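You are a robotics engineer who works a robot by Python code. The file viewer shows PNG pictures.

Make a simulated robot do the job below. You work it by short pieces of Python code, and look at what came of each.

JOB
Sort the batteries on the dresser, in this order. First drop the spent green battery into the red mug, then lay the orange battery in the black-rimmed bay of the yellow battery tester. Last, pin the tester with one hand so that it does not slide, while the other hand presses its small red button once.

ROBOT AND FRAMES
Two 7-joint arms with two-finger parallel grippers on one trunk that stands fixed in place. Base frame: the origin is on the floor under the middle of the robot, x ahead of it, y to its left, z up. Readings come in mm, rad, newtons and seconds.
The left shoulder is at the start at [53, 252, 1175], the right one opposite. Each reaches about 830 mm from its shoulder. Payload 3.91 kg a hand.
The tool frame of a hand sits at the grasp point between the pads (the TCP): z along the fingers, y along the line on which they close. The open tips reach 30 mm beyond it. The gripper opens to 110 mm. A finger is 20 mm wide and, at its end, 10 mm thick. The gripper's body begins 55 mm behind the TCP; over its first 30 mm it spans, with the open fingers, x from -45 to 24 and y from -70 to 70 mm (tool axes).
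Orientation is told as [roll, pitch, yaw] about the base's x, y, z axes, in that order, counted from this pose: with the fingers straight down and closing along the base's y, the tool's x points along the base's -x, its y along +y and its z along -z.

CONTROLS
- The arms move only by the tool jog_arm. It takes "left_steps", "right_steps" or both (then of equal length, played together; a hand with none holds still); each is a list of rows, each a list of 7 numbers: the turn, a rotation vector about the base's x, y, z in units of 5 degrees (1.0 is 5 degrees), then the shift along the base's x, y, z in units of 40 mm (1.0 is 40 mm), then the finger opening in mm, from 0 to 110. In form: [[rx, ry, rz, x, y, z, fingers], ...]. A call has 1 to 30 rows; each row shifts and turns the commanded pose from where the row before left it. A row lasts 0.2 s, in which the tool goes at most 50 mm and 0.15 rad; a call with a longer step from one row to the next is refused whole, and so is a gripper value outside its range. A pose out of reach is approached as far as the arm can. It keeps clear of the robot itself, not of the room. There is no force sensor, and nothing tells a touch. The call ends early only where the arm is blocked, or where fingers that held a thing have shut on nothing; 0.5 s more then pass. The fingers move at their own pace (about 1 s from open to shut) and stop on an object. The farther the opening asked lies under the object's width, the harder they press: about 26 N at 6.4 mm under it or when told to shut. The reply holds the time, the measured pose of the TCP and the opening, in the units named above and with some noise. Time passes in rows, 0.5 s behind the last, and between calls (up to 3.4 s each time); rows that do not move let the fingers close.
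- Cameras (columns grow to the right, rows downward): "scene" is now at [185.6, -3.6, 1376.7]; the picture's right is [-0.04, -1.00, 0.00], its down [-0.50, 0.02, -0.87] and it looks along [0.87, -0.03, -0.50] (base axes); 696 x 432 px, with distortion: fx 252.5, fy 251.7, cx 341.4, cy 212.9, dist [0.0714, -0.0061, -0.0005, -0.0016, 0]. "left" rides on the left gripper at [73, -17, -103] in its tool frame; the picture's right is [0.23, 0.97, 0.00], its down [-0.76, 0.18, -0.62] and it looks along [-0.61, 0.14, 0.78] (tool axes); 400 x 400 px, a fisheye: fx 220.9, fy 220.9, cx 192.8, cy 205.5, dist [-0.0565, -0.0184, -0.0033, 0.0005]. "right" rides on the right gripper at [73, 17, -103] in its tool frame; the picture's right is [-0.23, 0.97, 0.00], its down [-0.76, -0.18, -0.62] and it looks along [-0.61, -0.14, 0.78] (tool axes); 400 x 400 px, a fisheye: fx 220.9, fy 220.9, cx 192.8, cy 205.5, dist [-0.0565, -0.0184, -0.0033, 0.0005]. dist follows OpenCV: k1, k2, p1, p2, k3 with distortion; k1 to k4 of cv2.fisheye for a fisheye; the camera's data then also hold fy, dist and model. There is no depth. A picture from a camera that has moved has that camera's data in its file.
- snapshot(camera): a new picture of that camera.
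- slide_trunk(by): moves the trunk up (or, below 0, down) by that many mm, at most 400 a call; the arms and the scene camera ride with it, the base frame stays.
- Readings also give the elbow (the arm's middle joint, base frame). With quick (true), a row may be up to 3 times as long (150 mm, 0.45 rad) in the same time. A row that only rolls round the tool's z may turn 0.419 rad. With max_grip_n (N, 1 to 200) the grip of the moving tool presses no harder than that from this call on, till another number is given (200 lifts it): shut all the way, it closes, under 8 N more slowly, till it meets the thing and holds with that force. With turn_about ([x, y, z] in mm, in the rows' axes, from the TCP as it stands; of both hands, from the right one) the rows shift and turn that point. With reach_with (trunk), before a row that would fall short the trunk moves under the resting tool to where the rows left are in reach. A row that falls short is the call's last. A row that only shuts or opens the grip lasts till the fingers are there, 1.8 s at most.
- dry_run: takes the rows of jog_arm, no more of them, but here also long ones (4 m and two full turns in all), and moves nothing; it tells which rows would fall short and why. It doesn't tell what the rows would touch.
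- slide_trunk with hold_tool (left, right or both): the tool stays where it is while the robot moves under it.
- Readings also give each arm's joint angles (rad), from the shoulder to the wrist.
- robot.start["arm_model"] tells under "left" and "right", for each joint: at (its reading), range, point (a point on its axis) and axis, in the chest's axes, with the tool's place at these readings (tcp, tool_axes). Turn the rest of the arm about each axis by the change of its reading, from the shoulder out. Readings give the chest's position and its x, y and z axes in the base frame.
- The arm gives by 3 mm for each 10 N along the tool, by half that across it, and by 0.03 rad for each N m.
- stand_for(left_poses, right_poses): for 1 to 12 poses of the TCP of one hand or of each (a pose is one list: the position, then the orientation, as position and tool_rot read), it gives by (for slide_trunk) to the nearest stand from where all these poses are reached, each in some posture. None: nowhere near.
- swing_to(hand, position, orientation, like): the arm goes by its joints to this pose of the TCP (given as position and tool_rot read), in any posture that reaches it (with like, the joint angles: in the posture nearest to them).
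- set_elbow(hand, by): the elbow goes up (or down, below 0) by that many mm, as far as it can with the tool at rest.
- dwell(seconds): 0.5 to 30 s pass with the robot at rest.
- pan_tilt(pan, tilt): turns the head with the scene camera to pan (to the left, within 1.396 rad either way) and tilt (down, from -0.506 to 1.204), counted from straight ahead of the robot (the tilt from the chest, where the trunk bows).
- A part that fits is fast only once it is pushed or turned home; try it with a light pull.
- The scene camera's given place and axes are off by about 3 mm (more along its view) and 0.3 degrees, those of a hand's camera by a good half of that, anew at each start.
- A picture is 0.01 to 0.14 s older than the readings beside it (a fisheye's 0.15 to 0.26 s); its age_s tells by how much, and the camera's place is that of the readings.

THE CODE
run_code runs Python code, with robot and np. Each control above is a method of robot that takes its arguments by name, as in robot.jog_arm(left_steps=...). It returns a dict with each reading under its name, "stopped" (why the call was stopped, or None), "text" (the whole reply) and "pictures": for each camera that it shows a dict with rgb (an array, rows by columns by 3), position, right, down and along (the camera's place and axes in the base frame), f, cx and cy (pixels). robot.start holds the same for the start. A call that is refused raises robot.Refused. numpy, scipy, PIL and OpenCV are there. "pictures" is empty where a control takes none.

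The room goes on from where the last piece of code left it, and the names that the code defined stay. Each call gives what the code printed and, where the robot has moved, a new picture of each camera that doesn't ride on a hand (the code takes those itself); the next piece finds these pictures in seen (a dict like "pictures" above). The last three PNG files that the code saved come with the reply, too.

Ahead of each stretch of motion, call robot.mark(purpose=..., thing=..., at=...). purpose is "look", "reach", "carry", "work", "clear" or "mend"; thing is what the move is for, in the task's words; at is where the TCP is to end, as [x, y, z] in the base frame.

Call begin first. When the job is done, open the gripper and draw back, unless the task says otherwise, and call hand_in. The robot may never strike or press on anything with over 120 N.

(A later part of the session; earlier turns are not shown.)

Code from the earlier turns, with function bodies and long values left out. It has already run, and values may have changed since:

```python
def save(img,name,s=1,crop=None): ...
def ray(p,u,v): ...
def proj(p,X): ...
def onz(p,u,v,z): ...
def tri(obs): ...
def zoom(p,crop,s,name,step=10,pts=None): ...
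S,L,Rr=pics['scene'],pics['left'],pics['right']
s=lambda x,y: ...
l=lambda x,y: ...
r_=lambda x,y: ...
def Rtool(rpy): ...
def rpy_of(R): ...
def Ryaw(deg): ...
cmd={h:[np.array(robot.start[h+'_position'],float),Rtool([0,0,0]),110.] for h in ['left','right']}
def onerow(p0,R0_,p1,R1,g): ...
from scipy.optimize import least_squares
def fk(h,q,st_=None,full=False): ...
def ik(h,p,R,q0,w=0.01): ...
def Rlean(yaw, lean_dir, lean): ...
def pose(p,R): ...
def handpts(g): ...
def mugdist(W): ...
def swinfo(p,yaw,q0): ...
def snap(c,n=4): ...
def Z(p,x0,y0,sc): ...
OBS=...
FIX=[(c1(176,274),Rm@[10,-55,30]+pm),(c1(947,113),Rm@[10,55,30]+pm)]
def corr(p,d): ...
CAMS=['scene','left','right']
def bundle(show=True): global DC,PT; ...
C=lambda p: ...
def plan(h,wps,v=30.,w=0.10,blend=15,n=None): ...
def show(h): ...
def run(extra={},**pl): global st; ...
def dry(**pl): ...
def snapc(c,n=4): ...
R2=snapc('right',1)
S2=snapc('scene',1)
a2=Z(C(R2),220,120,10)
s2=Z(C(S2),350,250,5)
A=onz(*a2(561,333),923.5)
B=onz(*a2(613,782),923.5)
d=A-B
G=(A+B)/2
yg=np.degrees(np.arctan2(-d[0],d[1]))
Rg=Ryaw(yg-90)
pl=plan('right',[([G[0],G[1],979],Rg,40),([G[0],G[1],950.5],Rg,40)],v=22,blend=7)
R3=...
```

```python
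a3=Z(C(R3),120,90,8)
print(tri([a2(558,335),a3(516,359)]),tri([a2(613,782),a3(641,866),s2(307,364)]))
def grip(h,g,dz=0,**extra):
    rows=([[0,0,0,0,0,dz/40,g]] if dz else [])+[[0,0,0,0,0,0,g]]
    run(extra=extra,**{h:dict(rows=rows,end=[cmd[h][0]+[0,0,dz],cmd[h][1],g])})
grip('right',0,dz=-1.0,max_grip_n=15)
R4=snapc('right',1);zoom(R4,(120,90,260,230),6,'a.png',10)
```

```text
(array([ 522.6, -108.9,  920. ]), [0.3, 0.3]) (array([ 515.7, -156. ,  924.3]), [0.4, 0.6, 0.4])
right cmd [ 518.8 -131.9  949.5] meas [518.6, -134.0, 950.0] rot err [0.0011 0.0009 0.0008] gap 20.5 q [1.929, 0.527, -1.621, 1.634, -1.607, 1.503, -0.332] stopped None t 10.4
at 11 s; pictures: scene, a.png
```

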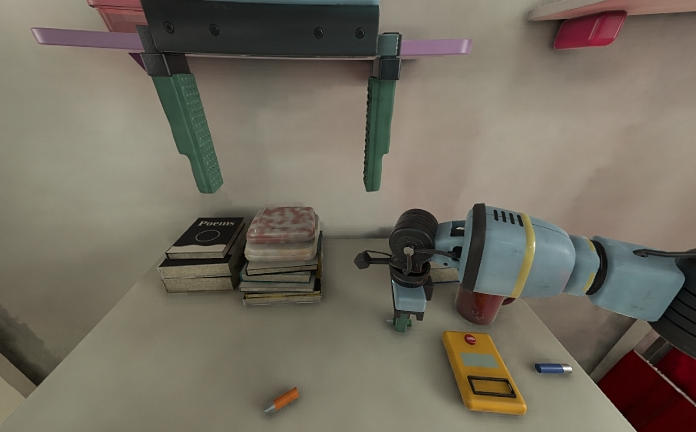

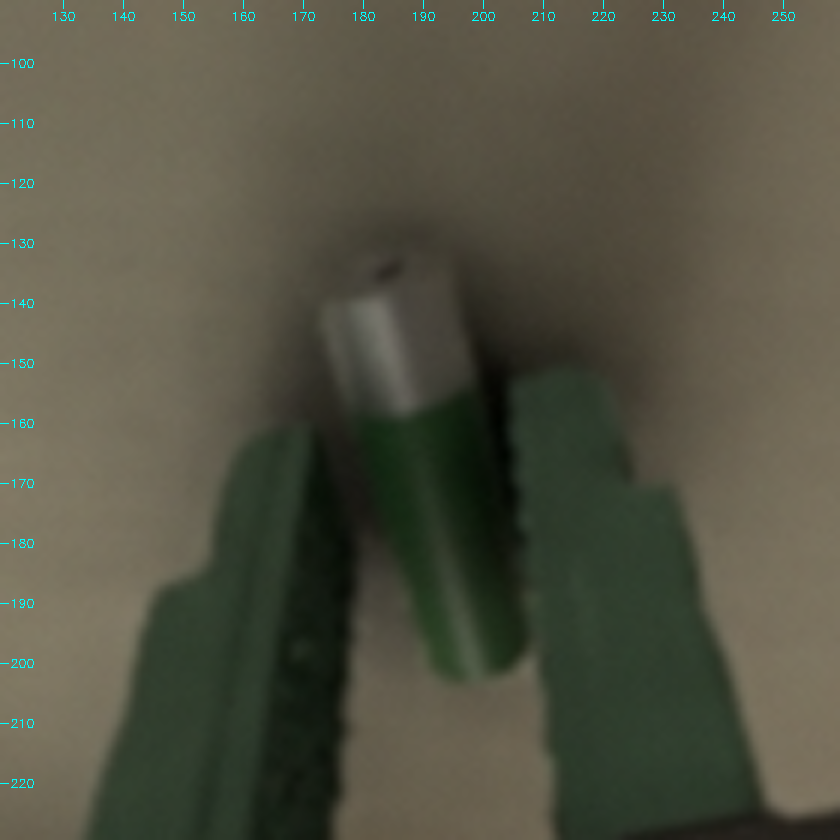

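```python
st=robot.dwell(seconds=0.5);show('right')
R4=snapc('right',1);zoom(R4,(120,90,260,230),6,'a.png',10)
S3=snapc('scene',2);zoom(S3,(370,295,440,350),12,'b.png',10)
```

```text
right cmd [ 518.8 -131.9  949.5] meas [518.6, -134.0, 949.7] rot err [0.0011 0.0009 0.0028] gap 13.2 q [1.929, 0.527, -1.621, 1.634, -1.607, 1.503, -0.332] stopped None t 11.2
at 11 s; pictures: scene, a.png, b.png
```

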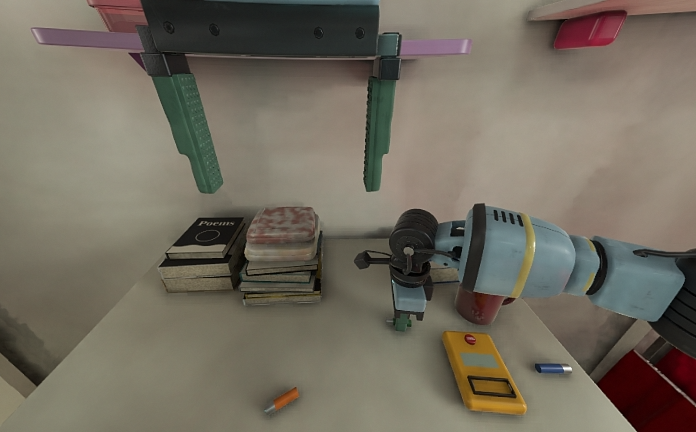

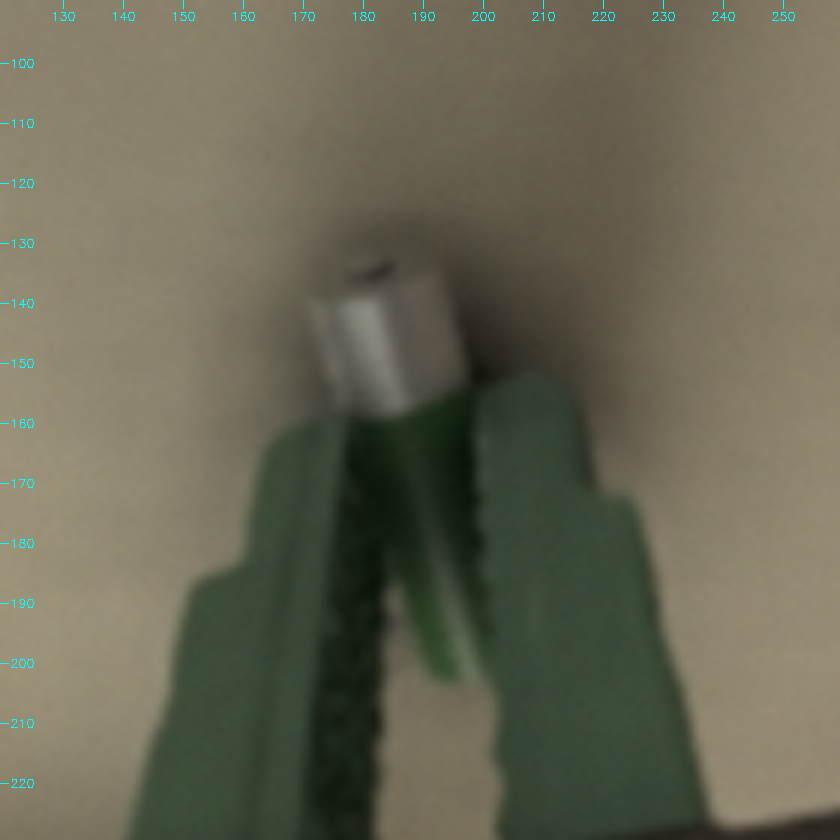

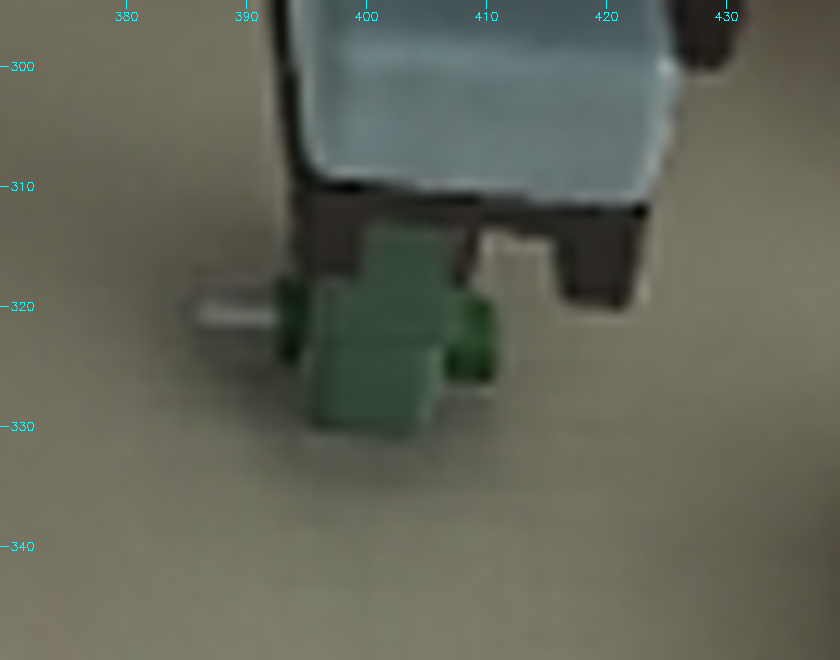

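```python
print(R3['position'],R4['position'],fk('right',st['right_joint angles'])[0])
M=PT['mug']
robot.mark(purpose='carry',thing='green battery',at=[float(M[0]),float(M[1]),1008])
pl=plan('right',[([520,-136,1000],Rg,0),([530,-200,1066],Rg,0),([M[0],M[1],1072],Rg,0),([M[0],M[1],1052],Rg,0)],v=36,blend=14)
print(pl['pp'].round())
if dry(right=pl):
    run(right=pl)
    R5=snapc('right',2)
    th=np.linspace(0,2*np.pi,36);ring=np.stack([M[0]+39*np.cos(th),M[1]+39*np.sin(th),M[2]+0*th],1)
    zoom(R5,(0,0,400,300),3,'a.png',20,proj(C(R5),ring))
```

```text
[ 545.1  -63.9 1053.2] [ 545.6  -63.3 1052.6] [ 518.58693262 -132.12810548  950.08741041]
[[ 519. -132.  950.]
 [ 519. -133.  957.]
 [ 520. -135.  979.]
 [ 522. -146. 1009.]
 [ 525. -169. 1034.]
 [ 529. -193. 1057.]
 [ 534. -224. 1067.]
 [ 541. -257. 1069.]
 [ 546. -289. 1069.]
 [ 548. -299. 1058.]
 [ 549. -300. 1052.]]
every row is in reach
right cmd [ 548.6 -300.4 1052. ] meas [548.5, -302.0, 1052.0] rot err [0.0011 0.0009 0.0028] gap 13.1 q [2.087, 0.829, -1.543, 1.536, -1.492, 1.688, -0.728] stopped None t 13.5
at 14 s; pictures: scene, a.png
```

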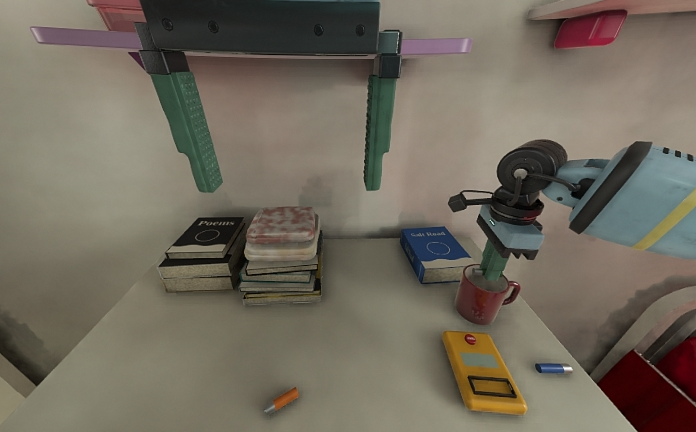

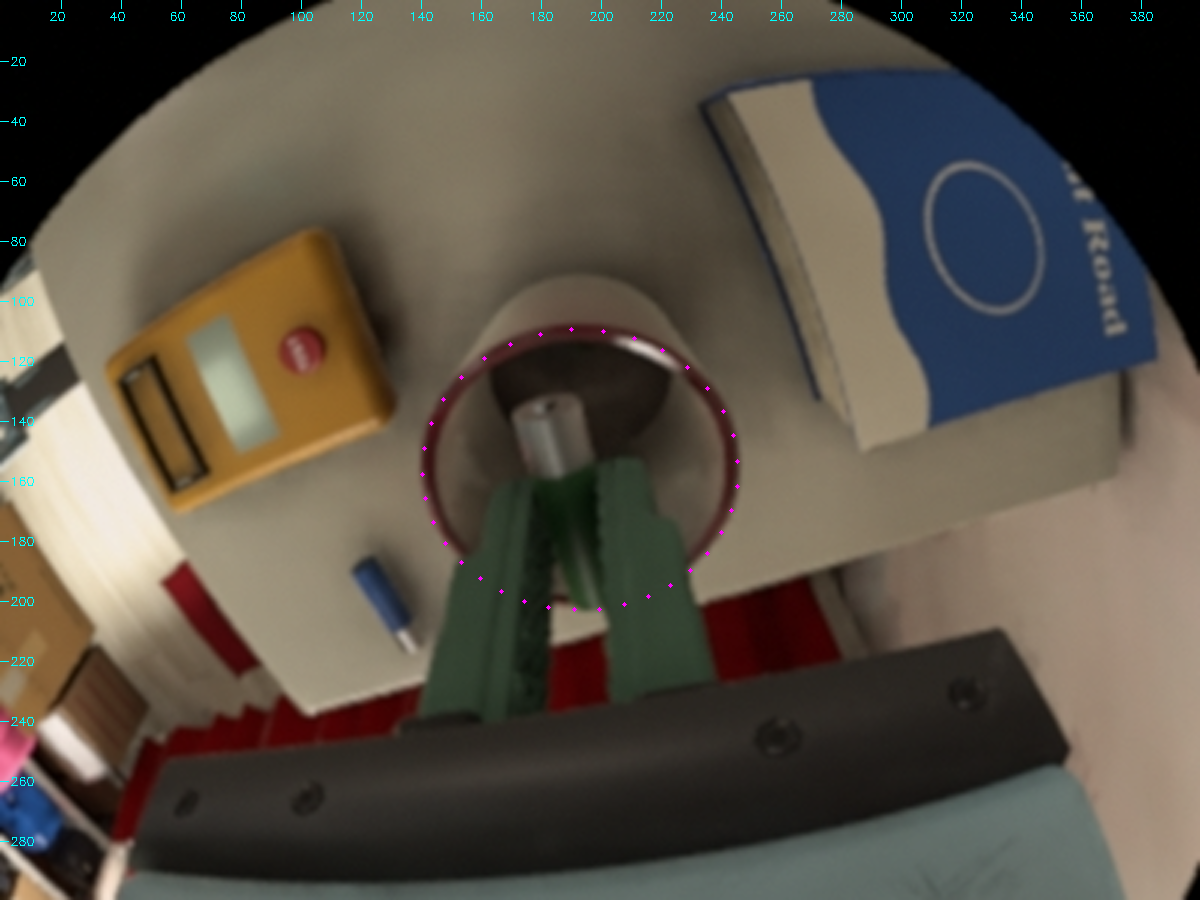

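```python
robot.mark(purpose='carry',thing='green battery',at=[float(M[0]),float(M[1]),998])
run(right=plan('right',[([M[0],M[1],998],Rg,0)],v=22))
robot.mark(purpose='clear',thing='green battery',at=[float(M[0]),float(M[1]),1065])
run(right=dict(rows=[[0,0,0,0,0,0,25]]*2,end=[cmd['right'][0],Rg,25]))
R6=snapc('right',1);zoom(R6,(90,60,290,260),5,'a.png',20)
zoom(R5,(25,65,145,180),9,'b.png',10)
```

```text
right cmd [ 548.6 -300.4  998. ] meas [549.2, -300.0, 998.3] rot err [0.0011 0.0009 0.0028] gap 13.1 q [1.995, 0.84, -1.567, 1.557, -1.553, 1.593, -0.721] stopped None t 14.8
right cmd [ 548.6 -300.4  998. ] meas [549.1, -300.0, 997.9] rot err [0.0011 0.0009 0.0028] gap 25.0 q [1.995, 0.841, -1.567, 1.559, -1.553, 1.593, -0.721] stopped None t 15.5
at 16 s; pictures: scene, a.png, b.png
```

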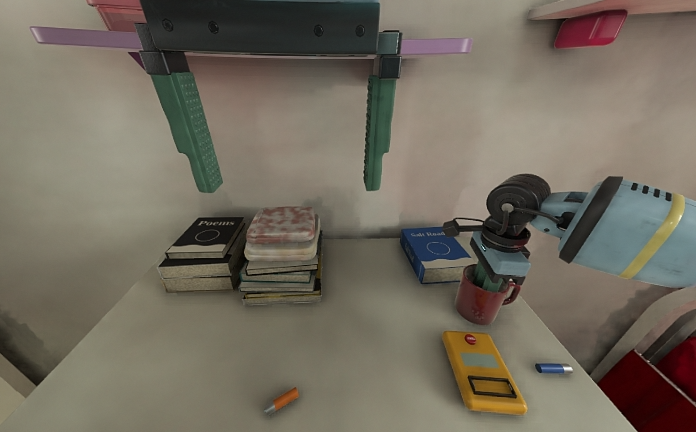

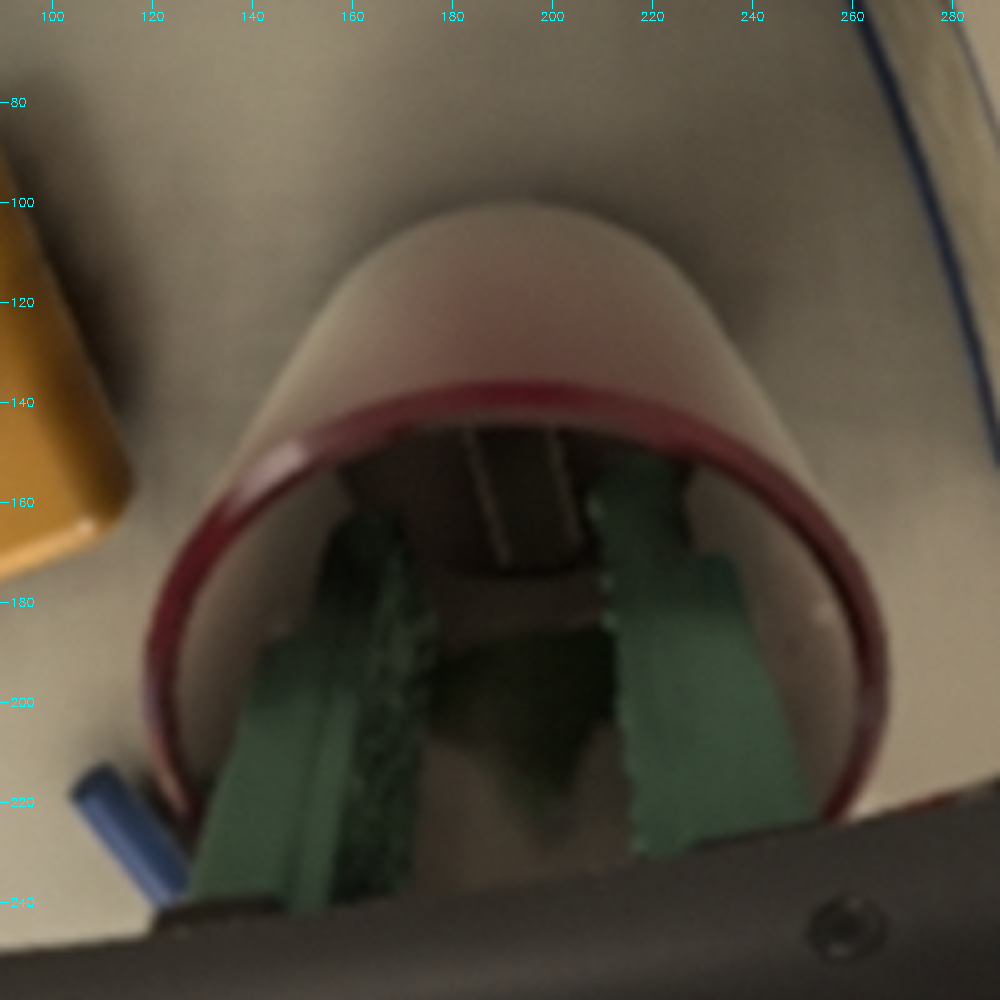

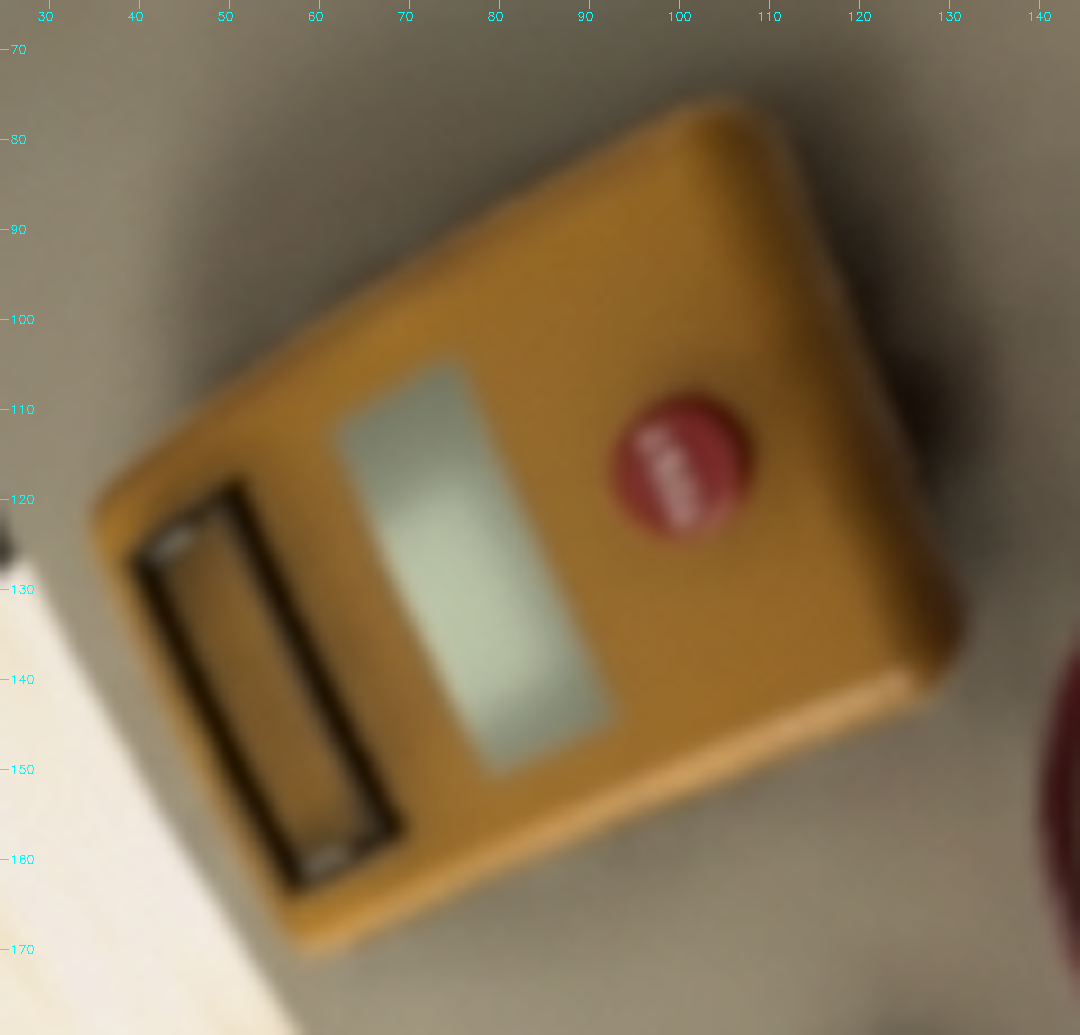

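```python
S4=snapc('scene',2)
Ao=onz(C(S),264.6,410.6,923.5);Bo=onz(C(S),296.8,391.2,923.5);O=(Ao+Bo)/2;print(O)
Ro=Ryaw(-63.2)
up=([M[0],M[1],1058],Rg,25)
way=[([520,-235,1066],Ryaw(-92),32),([440,-35,1010],Ryaw(-72),40),([O[0],O[1],988],Ro,40)]
if dry(right=plan('right',[up]+way,v=40,blend=8)):
    run(right=plan('right',[up],v=32))
    R7=snapc('right',1);g=dict(R7);g['rgb']=(255*(R7['rgb']/255.)**.6).astype(np.uint8);zoom(g,(120,70,260,210),5,'a.png',20)
    robot.mark(purpose='reach',thing='orange battery',at=[float(O[0]),float(O[1]),950])
    run(right=plan('right',way,v=42,blend=25))
    R8=snapc('right',1);zoom(R8,(120,70,260,210),8,'b.png',10,proj(C(R8),[Ao,Bo]))
```

```text
[390.38767497  82.06702426 923.5       ]
every row is in reach
right cmd [ 548.6 -300.4 1058. ] meas [549.3, -300.0, 1059.8] rot err [0.0011 0.0009 0.0028] gap 25.0 q [2.082, 0.827, -1.517, 1.532, -1.497, 1.709, -0.726] stopped None t 16.5
right cmd [390.4  82.1 988. ] meas [389.9, 83.0, 987.9] rot err [-0.0005  0.0031 -0.003 ] gap 38.5 q [1.976, 0.012, -1.574, 1.663, -1.559, 1.567, -0.384] stopped None t 19.7
at 20 s; pictures: scene, a.png, b.png
```

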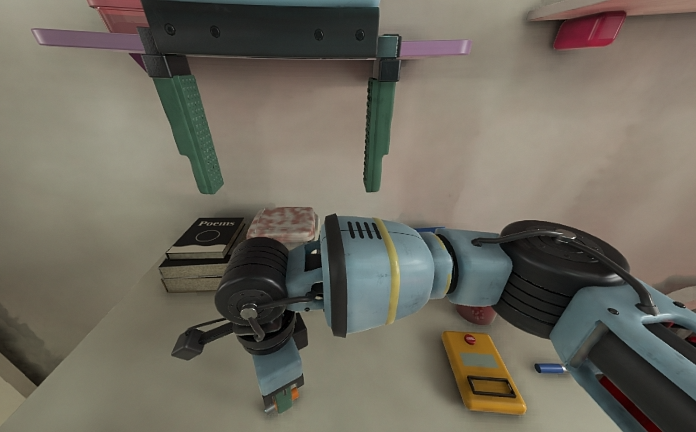

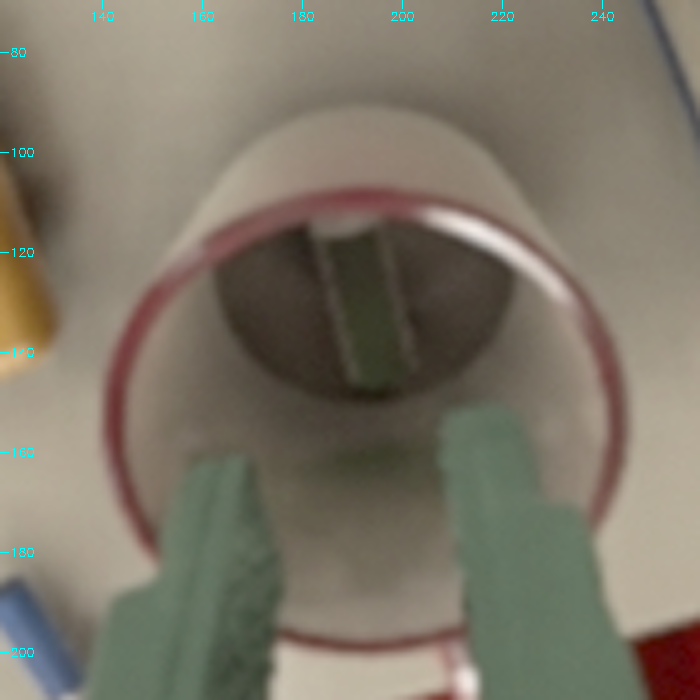

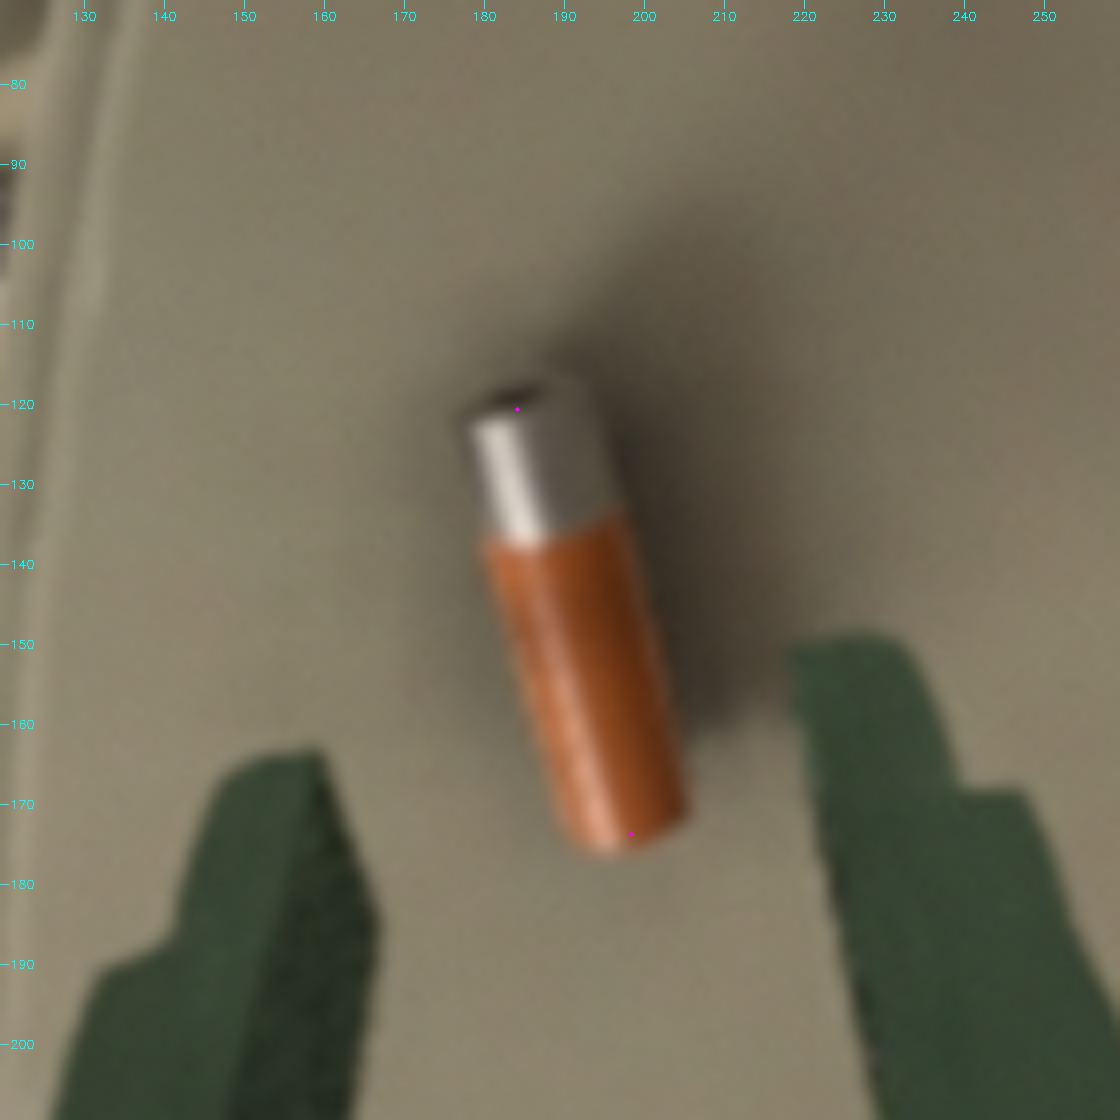

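```python
a8=Z(C(R8),120,70,8)
A=onz(*a8(522,400),923.5);B=onz(*a8(626,828),923.5);d=A-B;O2=(A+B)/2
print(O2,np.linalg.norm(d),np.degrees(np.arctan2(-d[0],d[1])))
O2=(O+O2)/2
pl=plan('right',[([O2[0],O2[1],950],Ro,30)],v=16)
pl['rows']+=[[0,0,0,0,0,0,30]]+[[0,0,0,0,0,0,0]]*3;pl['end'][2]=0
run(right=pl)
R9=snapc('right',1);zoom(R9,(120,90,260,230),8,'a.png',10,proj(C(R9),[A,B]))
```

```text
[390.11744313  82.91399274 923.5       ] 50.00298994080761 25.574355982994952
right cmd [390.3  82.5 950. ] meas [391.3, 82.3, 950.8] rot err [-0.0023  0.0045  0.003 ] gap 13.1 q [1.92, 0.01, -1.628, 1.658, -1.618, 1.518, -0.391] stopped None t 22.2
at 22 s; pictures: scene, a.png
```

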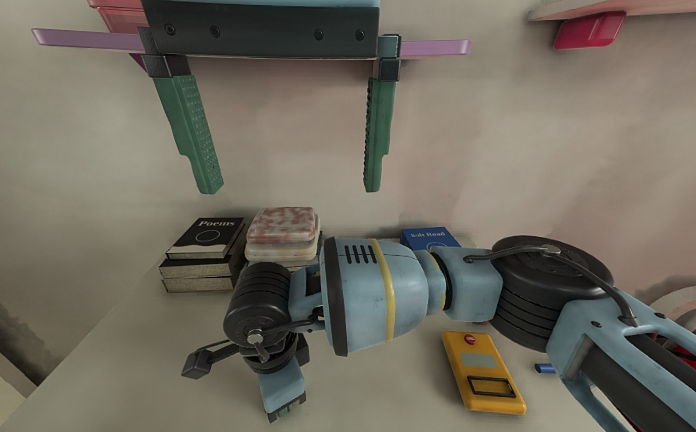

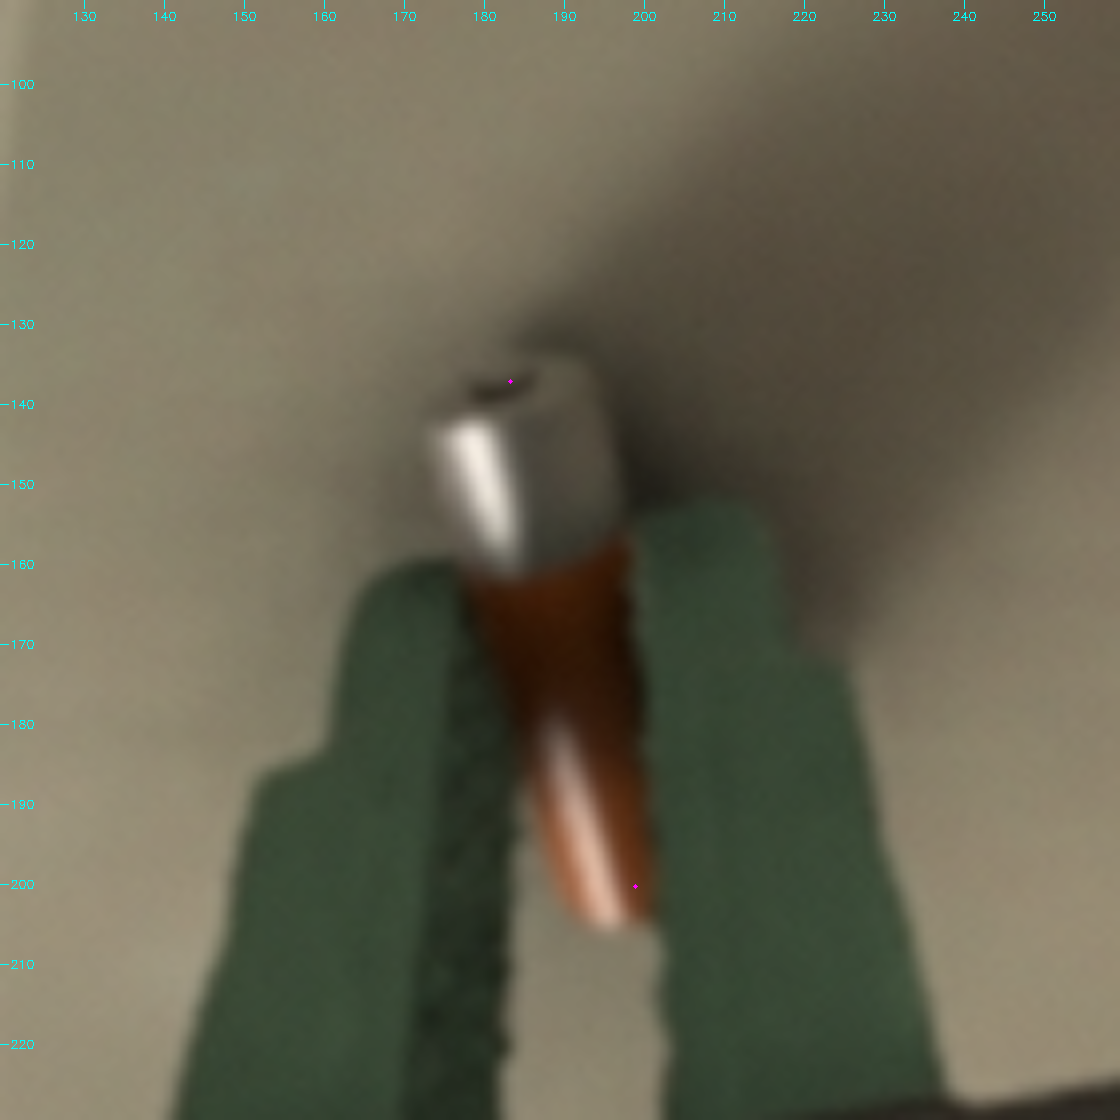

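```python
b5=Z(R5,25,65,9)
for k,xy in dict(button=(674,474),bayFL=(233,488),bayFR=(394,832),bayNR=(294,890),bayNL=(135,560),dFL=(459,350),dFR=(618,719),dNR=(493,783),dNL=(328,428)).items(): OBS[k].append(b5(*xy))
for k in ['ocap','gcap']: OBS.pop(k)
bundle()
BAY=np.mean([PT['bay'+k] for k in ['FL','FR','NR','NL']],0)
d=sum(PT[a+'L']-PT[a+'R'] for a in ['bayF','bayN','dF','dN']);yb=np.degrees(np.arctan2(-d[0],d[1]));print(BAY,yb)
Rb=Ryaw(yb-90)
robot.mark(purpose='carry',thing='orange battery',at=[float(BAY[0]),float(BAY[1]),978])
pl=plan('right',[([O2[0],O2[1]-4,985],Ro,0),([395,-100,1012],Ryaw(-82),0),([BAY[0],BAY[1]+8,1010],Rb,0),([BAY[0],BAY[1],993],Rb,0)],v=38,blend=12)
if dry(right=pl):
    run(right=pl)
    R10=snapc('right',3);S5=snapc('scene',3);L5=snapc('left',3)
    zoom(R10,(130,90,330,230),6,'a.png',10,proj(C(R10),[PT[k] for k in PT if k[0] in 'bd' and k!='book']))
    zoom(S5,(430,320,550,425),9,'b.png',10)
    zoom(L5,(45,65,115,135),12,'c.png',10)
```

```text
rms 0.6012346699384593
scene [-0.1  1.5 -3.6] [-0.3  -0.31 -0.17]
left [-0.8 -0.5 -0.5] [ 0.07 -0.1  -0.  ]
right [1.2 0.9 1.5] [-0.03 -0.07 -0.43]
button [ 465.3 -245.7  944.8]
gend [452.3 -99.7 920.9]
bayFL [ 403.8 -212.4  942.7]
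bayFR [ 399.2 -269.3  943.6]
bayNR [ 377.7 -267.7  943.5]
bayNL [ 382.1 -210.6  943.2]
dFL [ 443.9 -216.6  940.2]
dFR [ 439.7 -270.7  941. ]
dNR [ 417.6 -269.6  941. ]
dNL [ 421.6 -214.6  941. ]
mug [ 548.4 -300.6 1008.7]
book [ 627.2 -212.3  914.5]
oend [399.9  60.3 920.7]
[ 390.71949892 -239.99030229  943.25140573] -4.43318172727516
every row is in reach
right cmd [ 390.7 -240.   993. ] meas [391.7, -241.2, 994.4] rot err [-0.0043 -0.0037  0.0022] gap 13.1 q [1.981, 1.009, -1.557, 2.224, -1.555, 1.588, -0.279] stopped None t 25.2
at 25 s; pictures: scene, a.png, b.png, c.png
```

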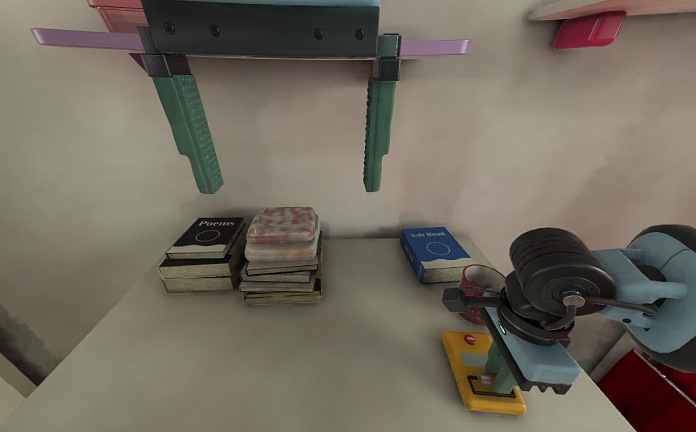

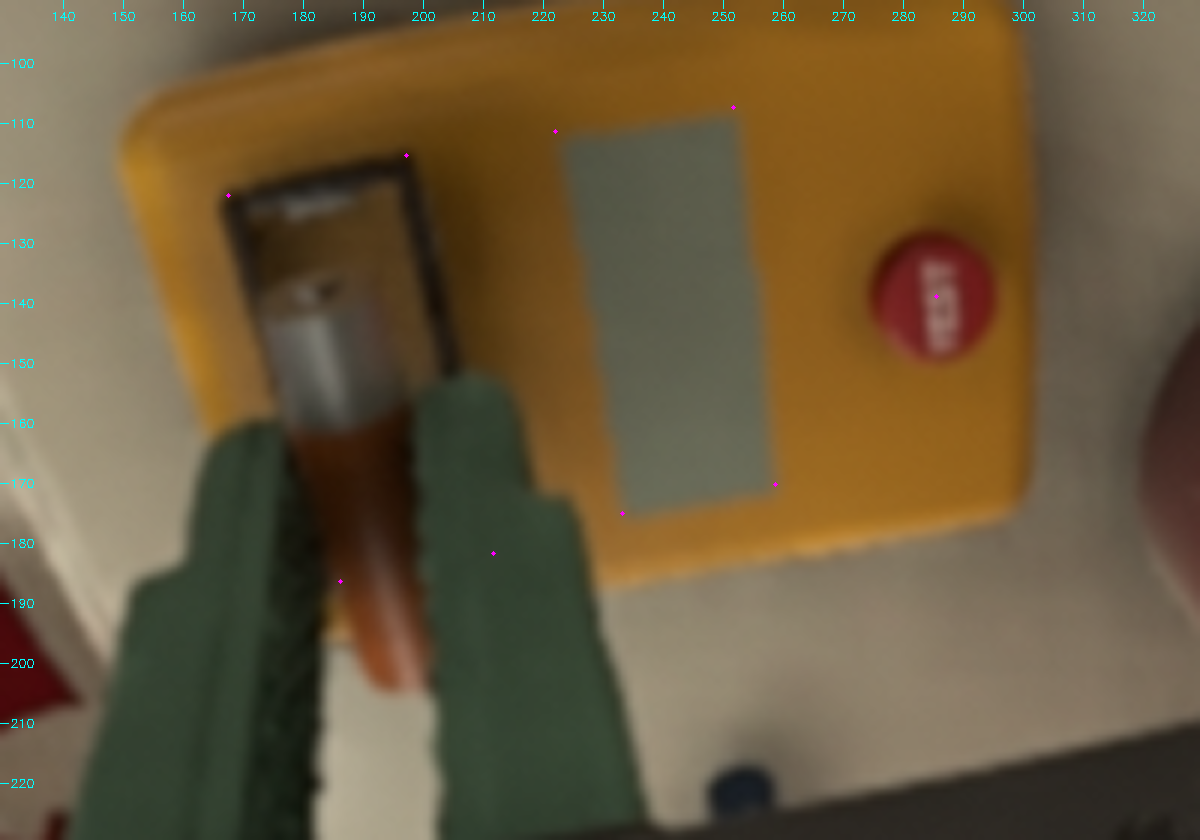

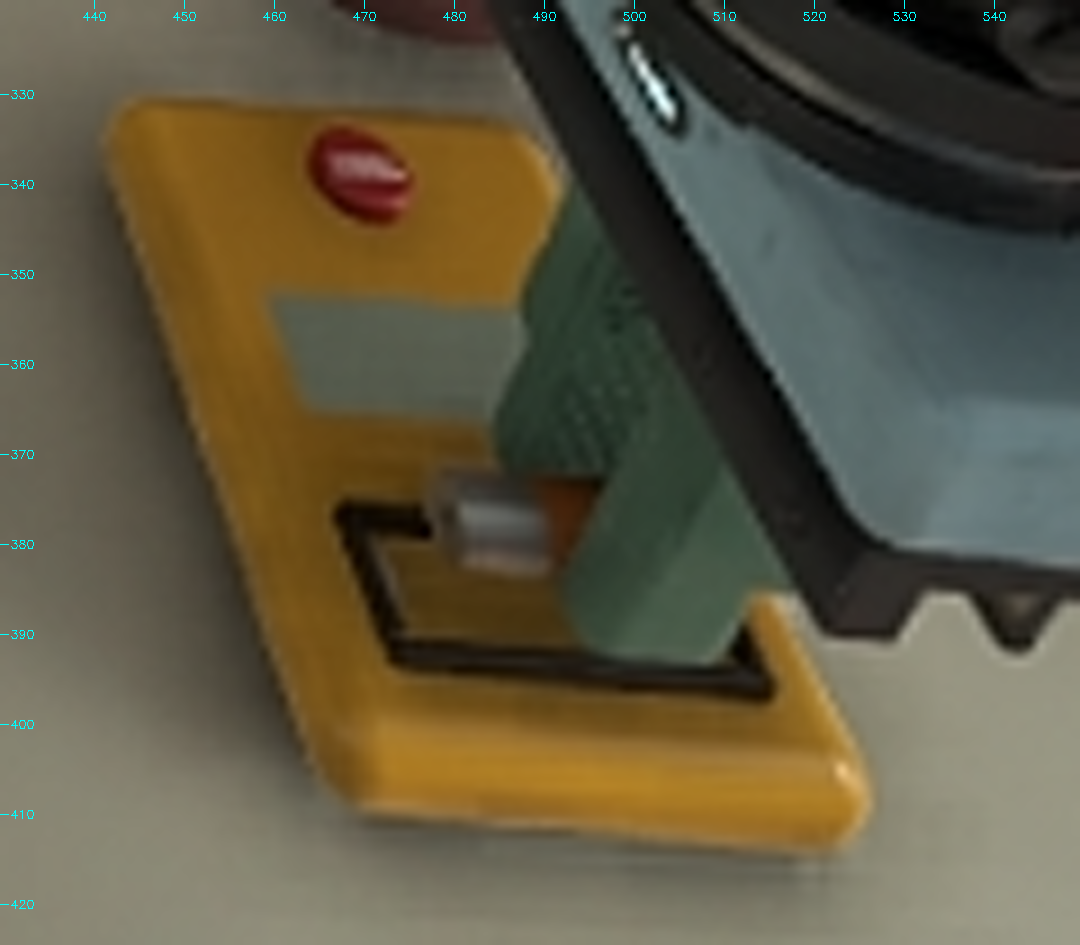

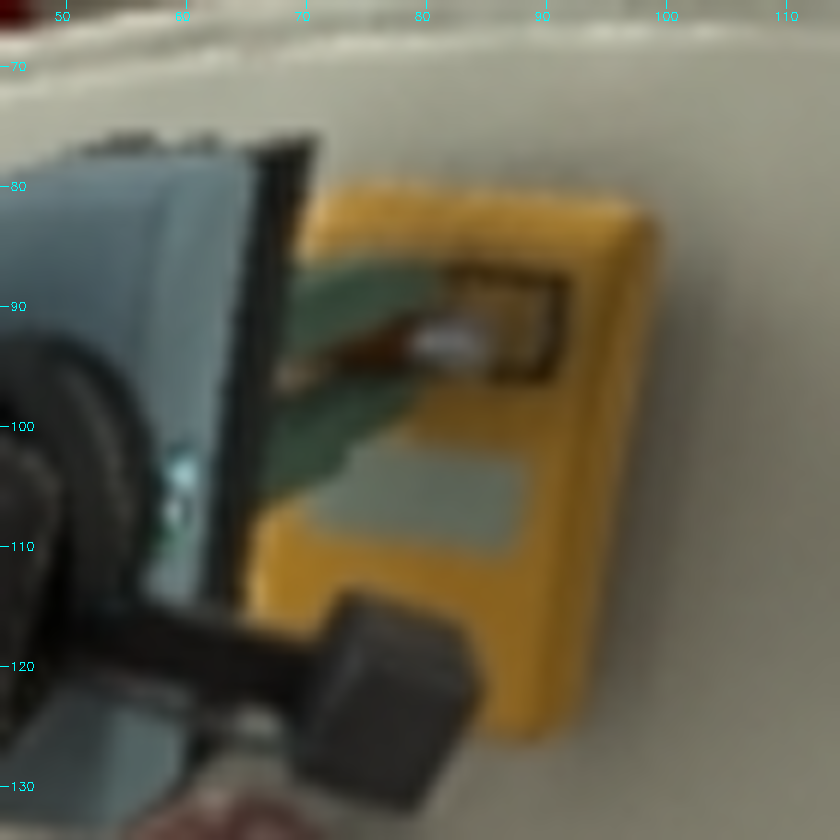

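```python
a10=Z(R10,130,90,6);s5=Z(S5,430,320,9);l5=Z(L5,45,65,12)
for k,xy in dict(button=(938,306),bayFL=(406,168),bayNL=(229,208),dFL=(737,116),dFR=(779,491),dNR=(626,521),dNL=(559,138)).items(): OBS[k].append(a10(*xy))
for k,xy in dict(button=(363,168),bayFL=(345,511),bayNR=(769,688),bayNL=(398,651),dFL=(267,294),dNL=(310,410)).items(): OBS[k].append(s5(*xy))
for k,xy in dict(bayFL=(548,377),bayNL=(564,283),dFL=(515,563),dNL=(533,457)).items(): OBS[k].append(l5(*xy))
OBS['cap']=[a10(319,296),s5(447,516),l5(484,345)]
def bundle2():
    global DC,PT,DP
    names=list(OBS);X0=np.array([tri(OBS[n])[0] for n in names])
    views={id(o[0]):o[0] for n in names for o in OBS[n]};ids=list(views);nv=len(ids)
    sig=np.array([[2,2,4,.004,.004,.004],[1.2,1.2,2,.0025,.0025,.0025],[1.2,1.2,2,.0025,.0025,.0025]])
    sv=np.array([np.array([.7,.7,.7,.002,.002,.002])*(.4 if views[i]['cam']=='scene' else 1) for i in ids])
    per={i:[(j,o[1],o[2]) for j,n in enumerate(names) for o in OBS[n] if id(o[0])==i] for i in ids}
    m=18+6*nv
    def f(x):
        D=dict(zip(CAMS,x[:18].reshape(3,6)*sig));V=x[18:m].reshape(nv,6)*sv;X=x[m:].reshape(-1,3);res=[x[:m]]
        for i,v in zip(ids,V):
            a=np.array(per[i]);p=views[i]
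            res.append(((proj(corr(p,D[p['cam']]+v),X[a[:,0].astype(int)])-a[:,1:])/.4).ravel())
        for (p,u,v),P in FIX: res.append((proj(corr(p,D[p['cam']]),P)[0]-[u,v])/1.)
        return np.concatenate(res)
    o=least_squares(f,np.r_[np.zeros(m),X0.ravel()])
    DC=dict(zip(CAMS,o.x[:18].reshape(3,6)*sig));PT=dict(zip(names,o.x[m:].reshape(-1,3)));DP=dict(zip(ids,o.x[18:m].reshape(nv,6)*sv))
    cov=np.linalg.inv(o.jac.T@o.jac);sd=np.sqrt(np.diag(cov))[m:].reshape(-1,3)
    print('rms',np.sqrt(np.mean(o.fun[m:]**2)))
    for c in CAMS: print(c,DC[c][:3].round(1),np.degrees(DC[c][3:]).round(2))
    for n,e in zip(names,sd): print(n,PT[n].round(1),e.round(1))
bundle2()
C=lambda p:corr(p,DC[p['cam']]+DP.get(id(p),0))
BAY=np.mean([PT['bay'+k] for k in ['FL','FR','NR','NL']],0)
ax=Rb[:,0];bc=PT['cap']-24.6*ax
print('bay',BAY,'battery',bc,'diff',BAY-bc, 'fk',fk('right',st['right_joint angles'])[0])
def cyl(c,ax,r=7.1,hl=24.6):
    n=np.cross(ax,[0,0,1]);th=np.linspace(0,2*np.pi,16,endpoint=False)
    return np.array([c+e*hl*ax+r*(np.cos(t)*n+np.sin(t)*np.array([0,0,1])) for e in (-1,1) for t in th])
zoom(R10,(130,100,250,220),8,'a.png',10,proj(C(R10),np.r_[cyl(bc,ax),[PT[k] for k in PT if k[:3]=='bay']]))
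zoom(S5,(455,355,525,405),14,'b.png',10,proj(C(S5),np.r_[cyl(bc,ax),[PT[k] for k in PT if k[:3]=='bay']]))
```

```text
rms 0.5869051102341194
scene [-0.5  1.3 -3. ] [-0.14 -0.22 -0.07]
left [-0.8 -0.1 -0. ] [ 0.   -0.1   0.01]
right [1.  0.7 0.3] [-0.07 -0.05 -0.06]
button [ 465.7 -245.1  946.4] [0.6 0.7 1.3]
gend [453.6 -99.4 921.8] [0.7 0.7 1.7]
bayFL [ 404.3 -211.6  944.3] [0.6 0.6 1.2]
bayFR [ 399.6 -268.2  944.8] [0.7 0.7 1.3]
bayNR [ 378.1 -266.7  944.9] [0.7 0.7 1.3]
bayNL [ 382.8 -209.7  944.8] [0.6 0.7 1.2]
dFL [ 444.5 -216.1  941.6] [0.6 0.6 1.3]
dFR [ 440.1 -269.9  942.6] [0.6 0.7 1.3]
dNR [ 418.1 -268.7  942.5] [0.6 0.7 1.3]
dNL [ 422.3 -213.8  942.4] [0.6 0.6 1.3]
mug [ 549.1 -300.6 1009.4] [1.3 1.  1.8]
book [ 627.4 -212.5  916.8] [1.5 1.  2.1]
oend [400.4  60.1 924.3] [1.3 1.2 2.8]
cap [ 392.5 -216.9  965.8] [0.6 0.7 1.4]
bay [ 391.18884182 -239.08032253  944.70192567] battery [ 390.59249239 -241.45731282  965.77542429] diff [  0.59634943   2.37699029 -21.07349862] fk [ 391.67128698 -240.9290476   995.13096696]
at 25 s; pictures: a.png, b.png
```

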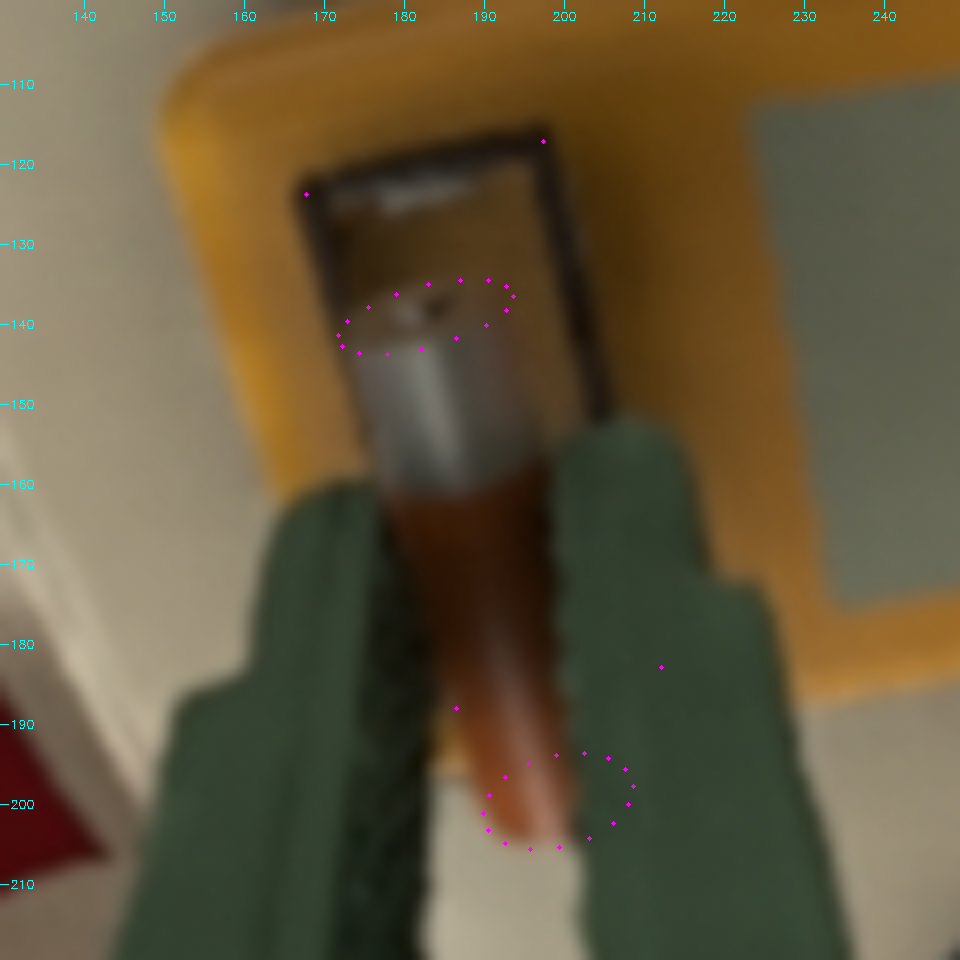

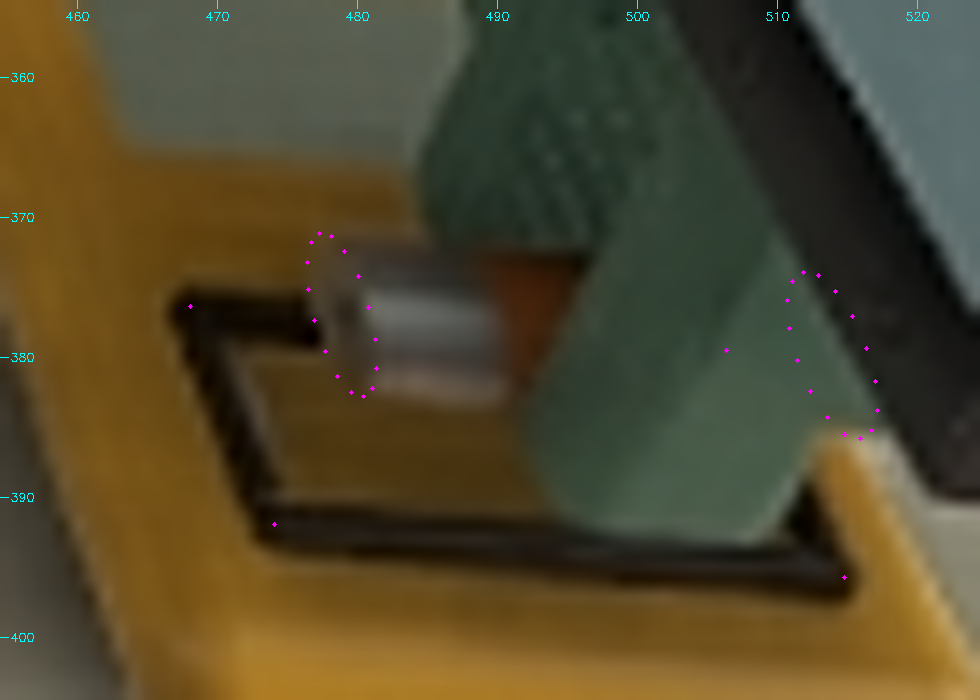

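```python
tgt=cmd['right'][0]+[0.6,1.4,-15.7]
run(right=plan('right',[(tgt,Rb,0)],n=4))
R11=snapc('right',3);S6=snapc('scene',3);L6=snapc('left',3)
bc2=np.r_[BAY[:2],949.3]-0.4*ax
zoom(R11,(130,105,250,225),8,'a.png',10,proj(C(R11),np.r_[cyl(bc2,ax),[PT[k] for k in PT if k[:3]=='bay']]))
zoom(S6,(455,355,525,405),14,'b.png',10,proj(C(S6),np.r_[cyl(bc2,ax),[PT[k] for k in PT if k[:3]=='bay']]))
zoom(L6,(55,70,110,120),14,'c.png',10)
```

```text
right cmd [ 391.3 -238.6  977.3] meas [391.2, -238.8, 979.7] rot err [-0.0023 -0.0038  0.0022] gap 13.1 q [1.974, 1.004, -1.597, 2.222, -1.587, 1.553, -0.276] stopped None t 26.4
at 26 s; pictures: scene, a.png, b.png, c.png
```

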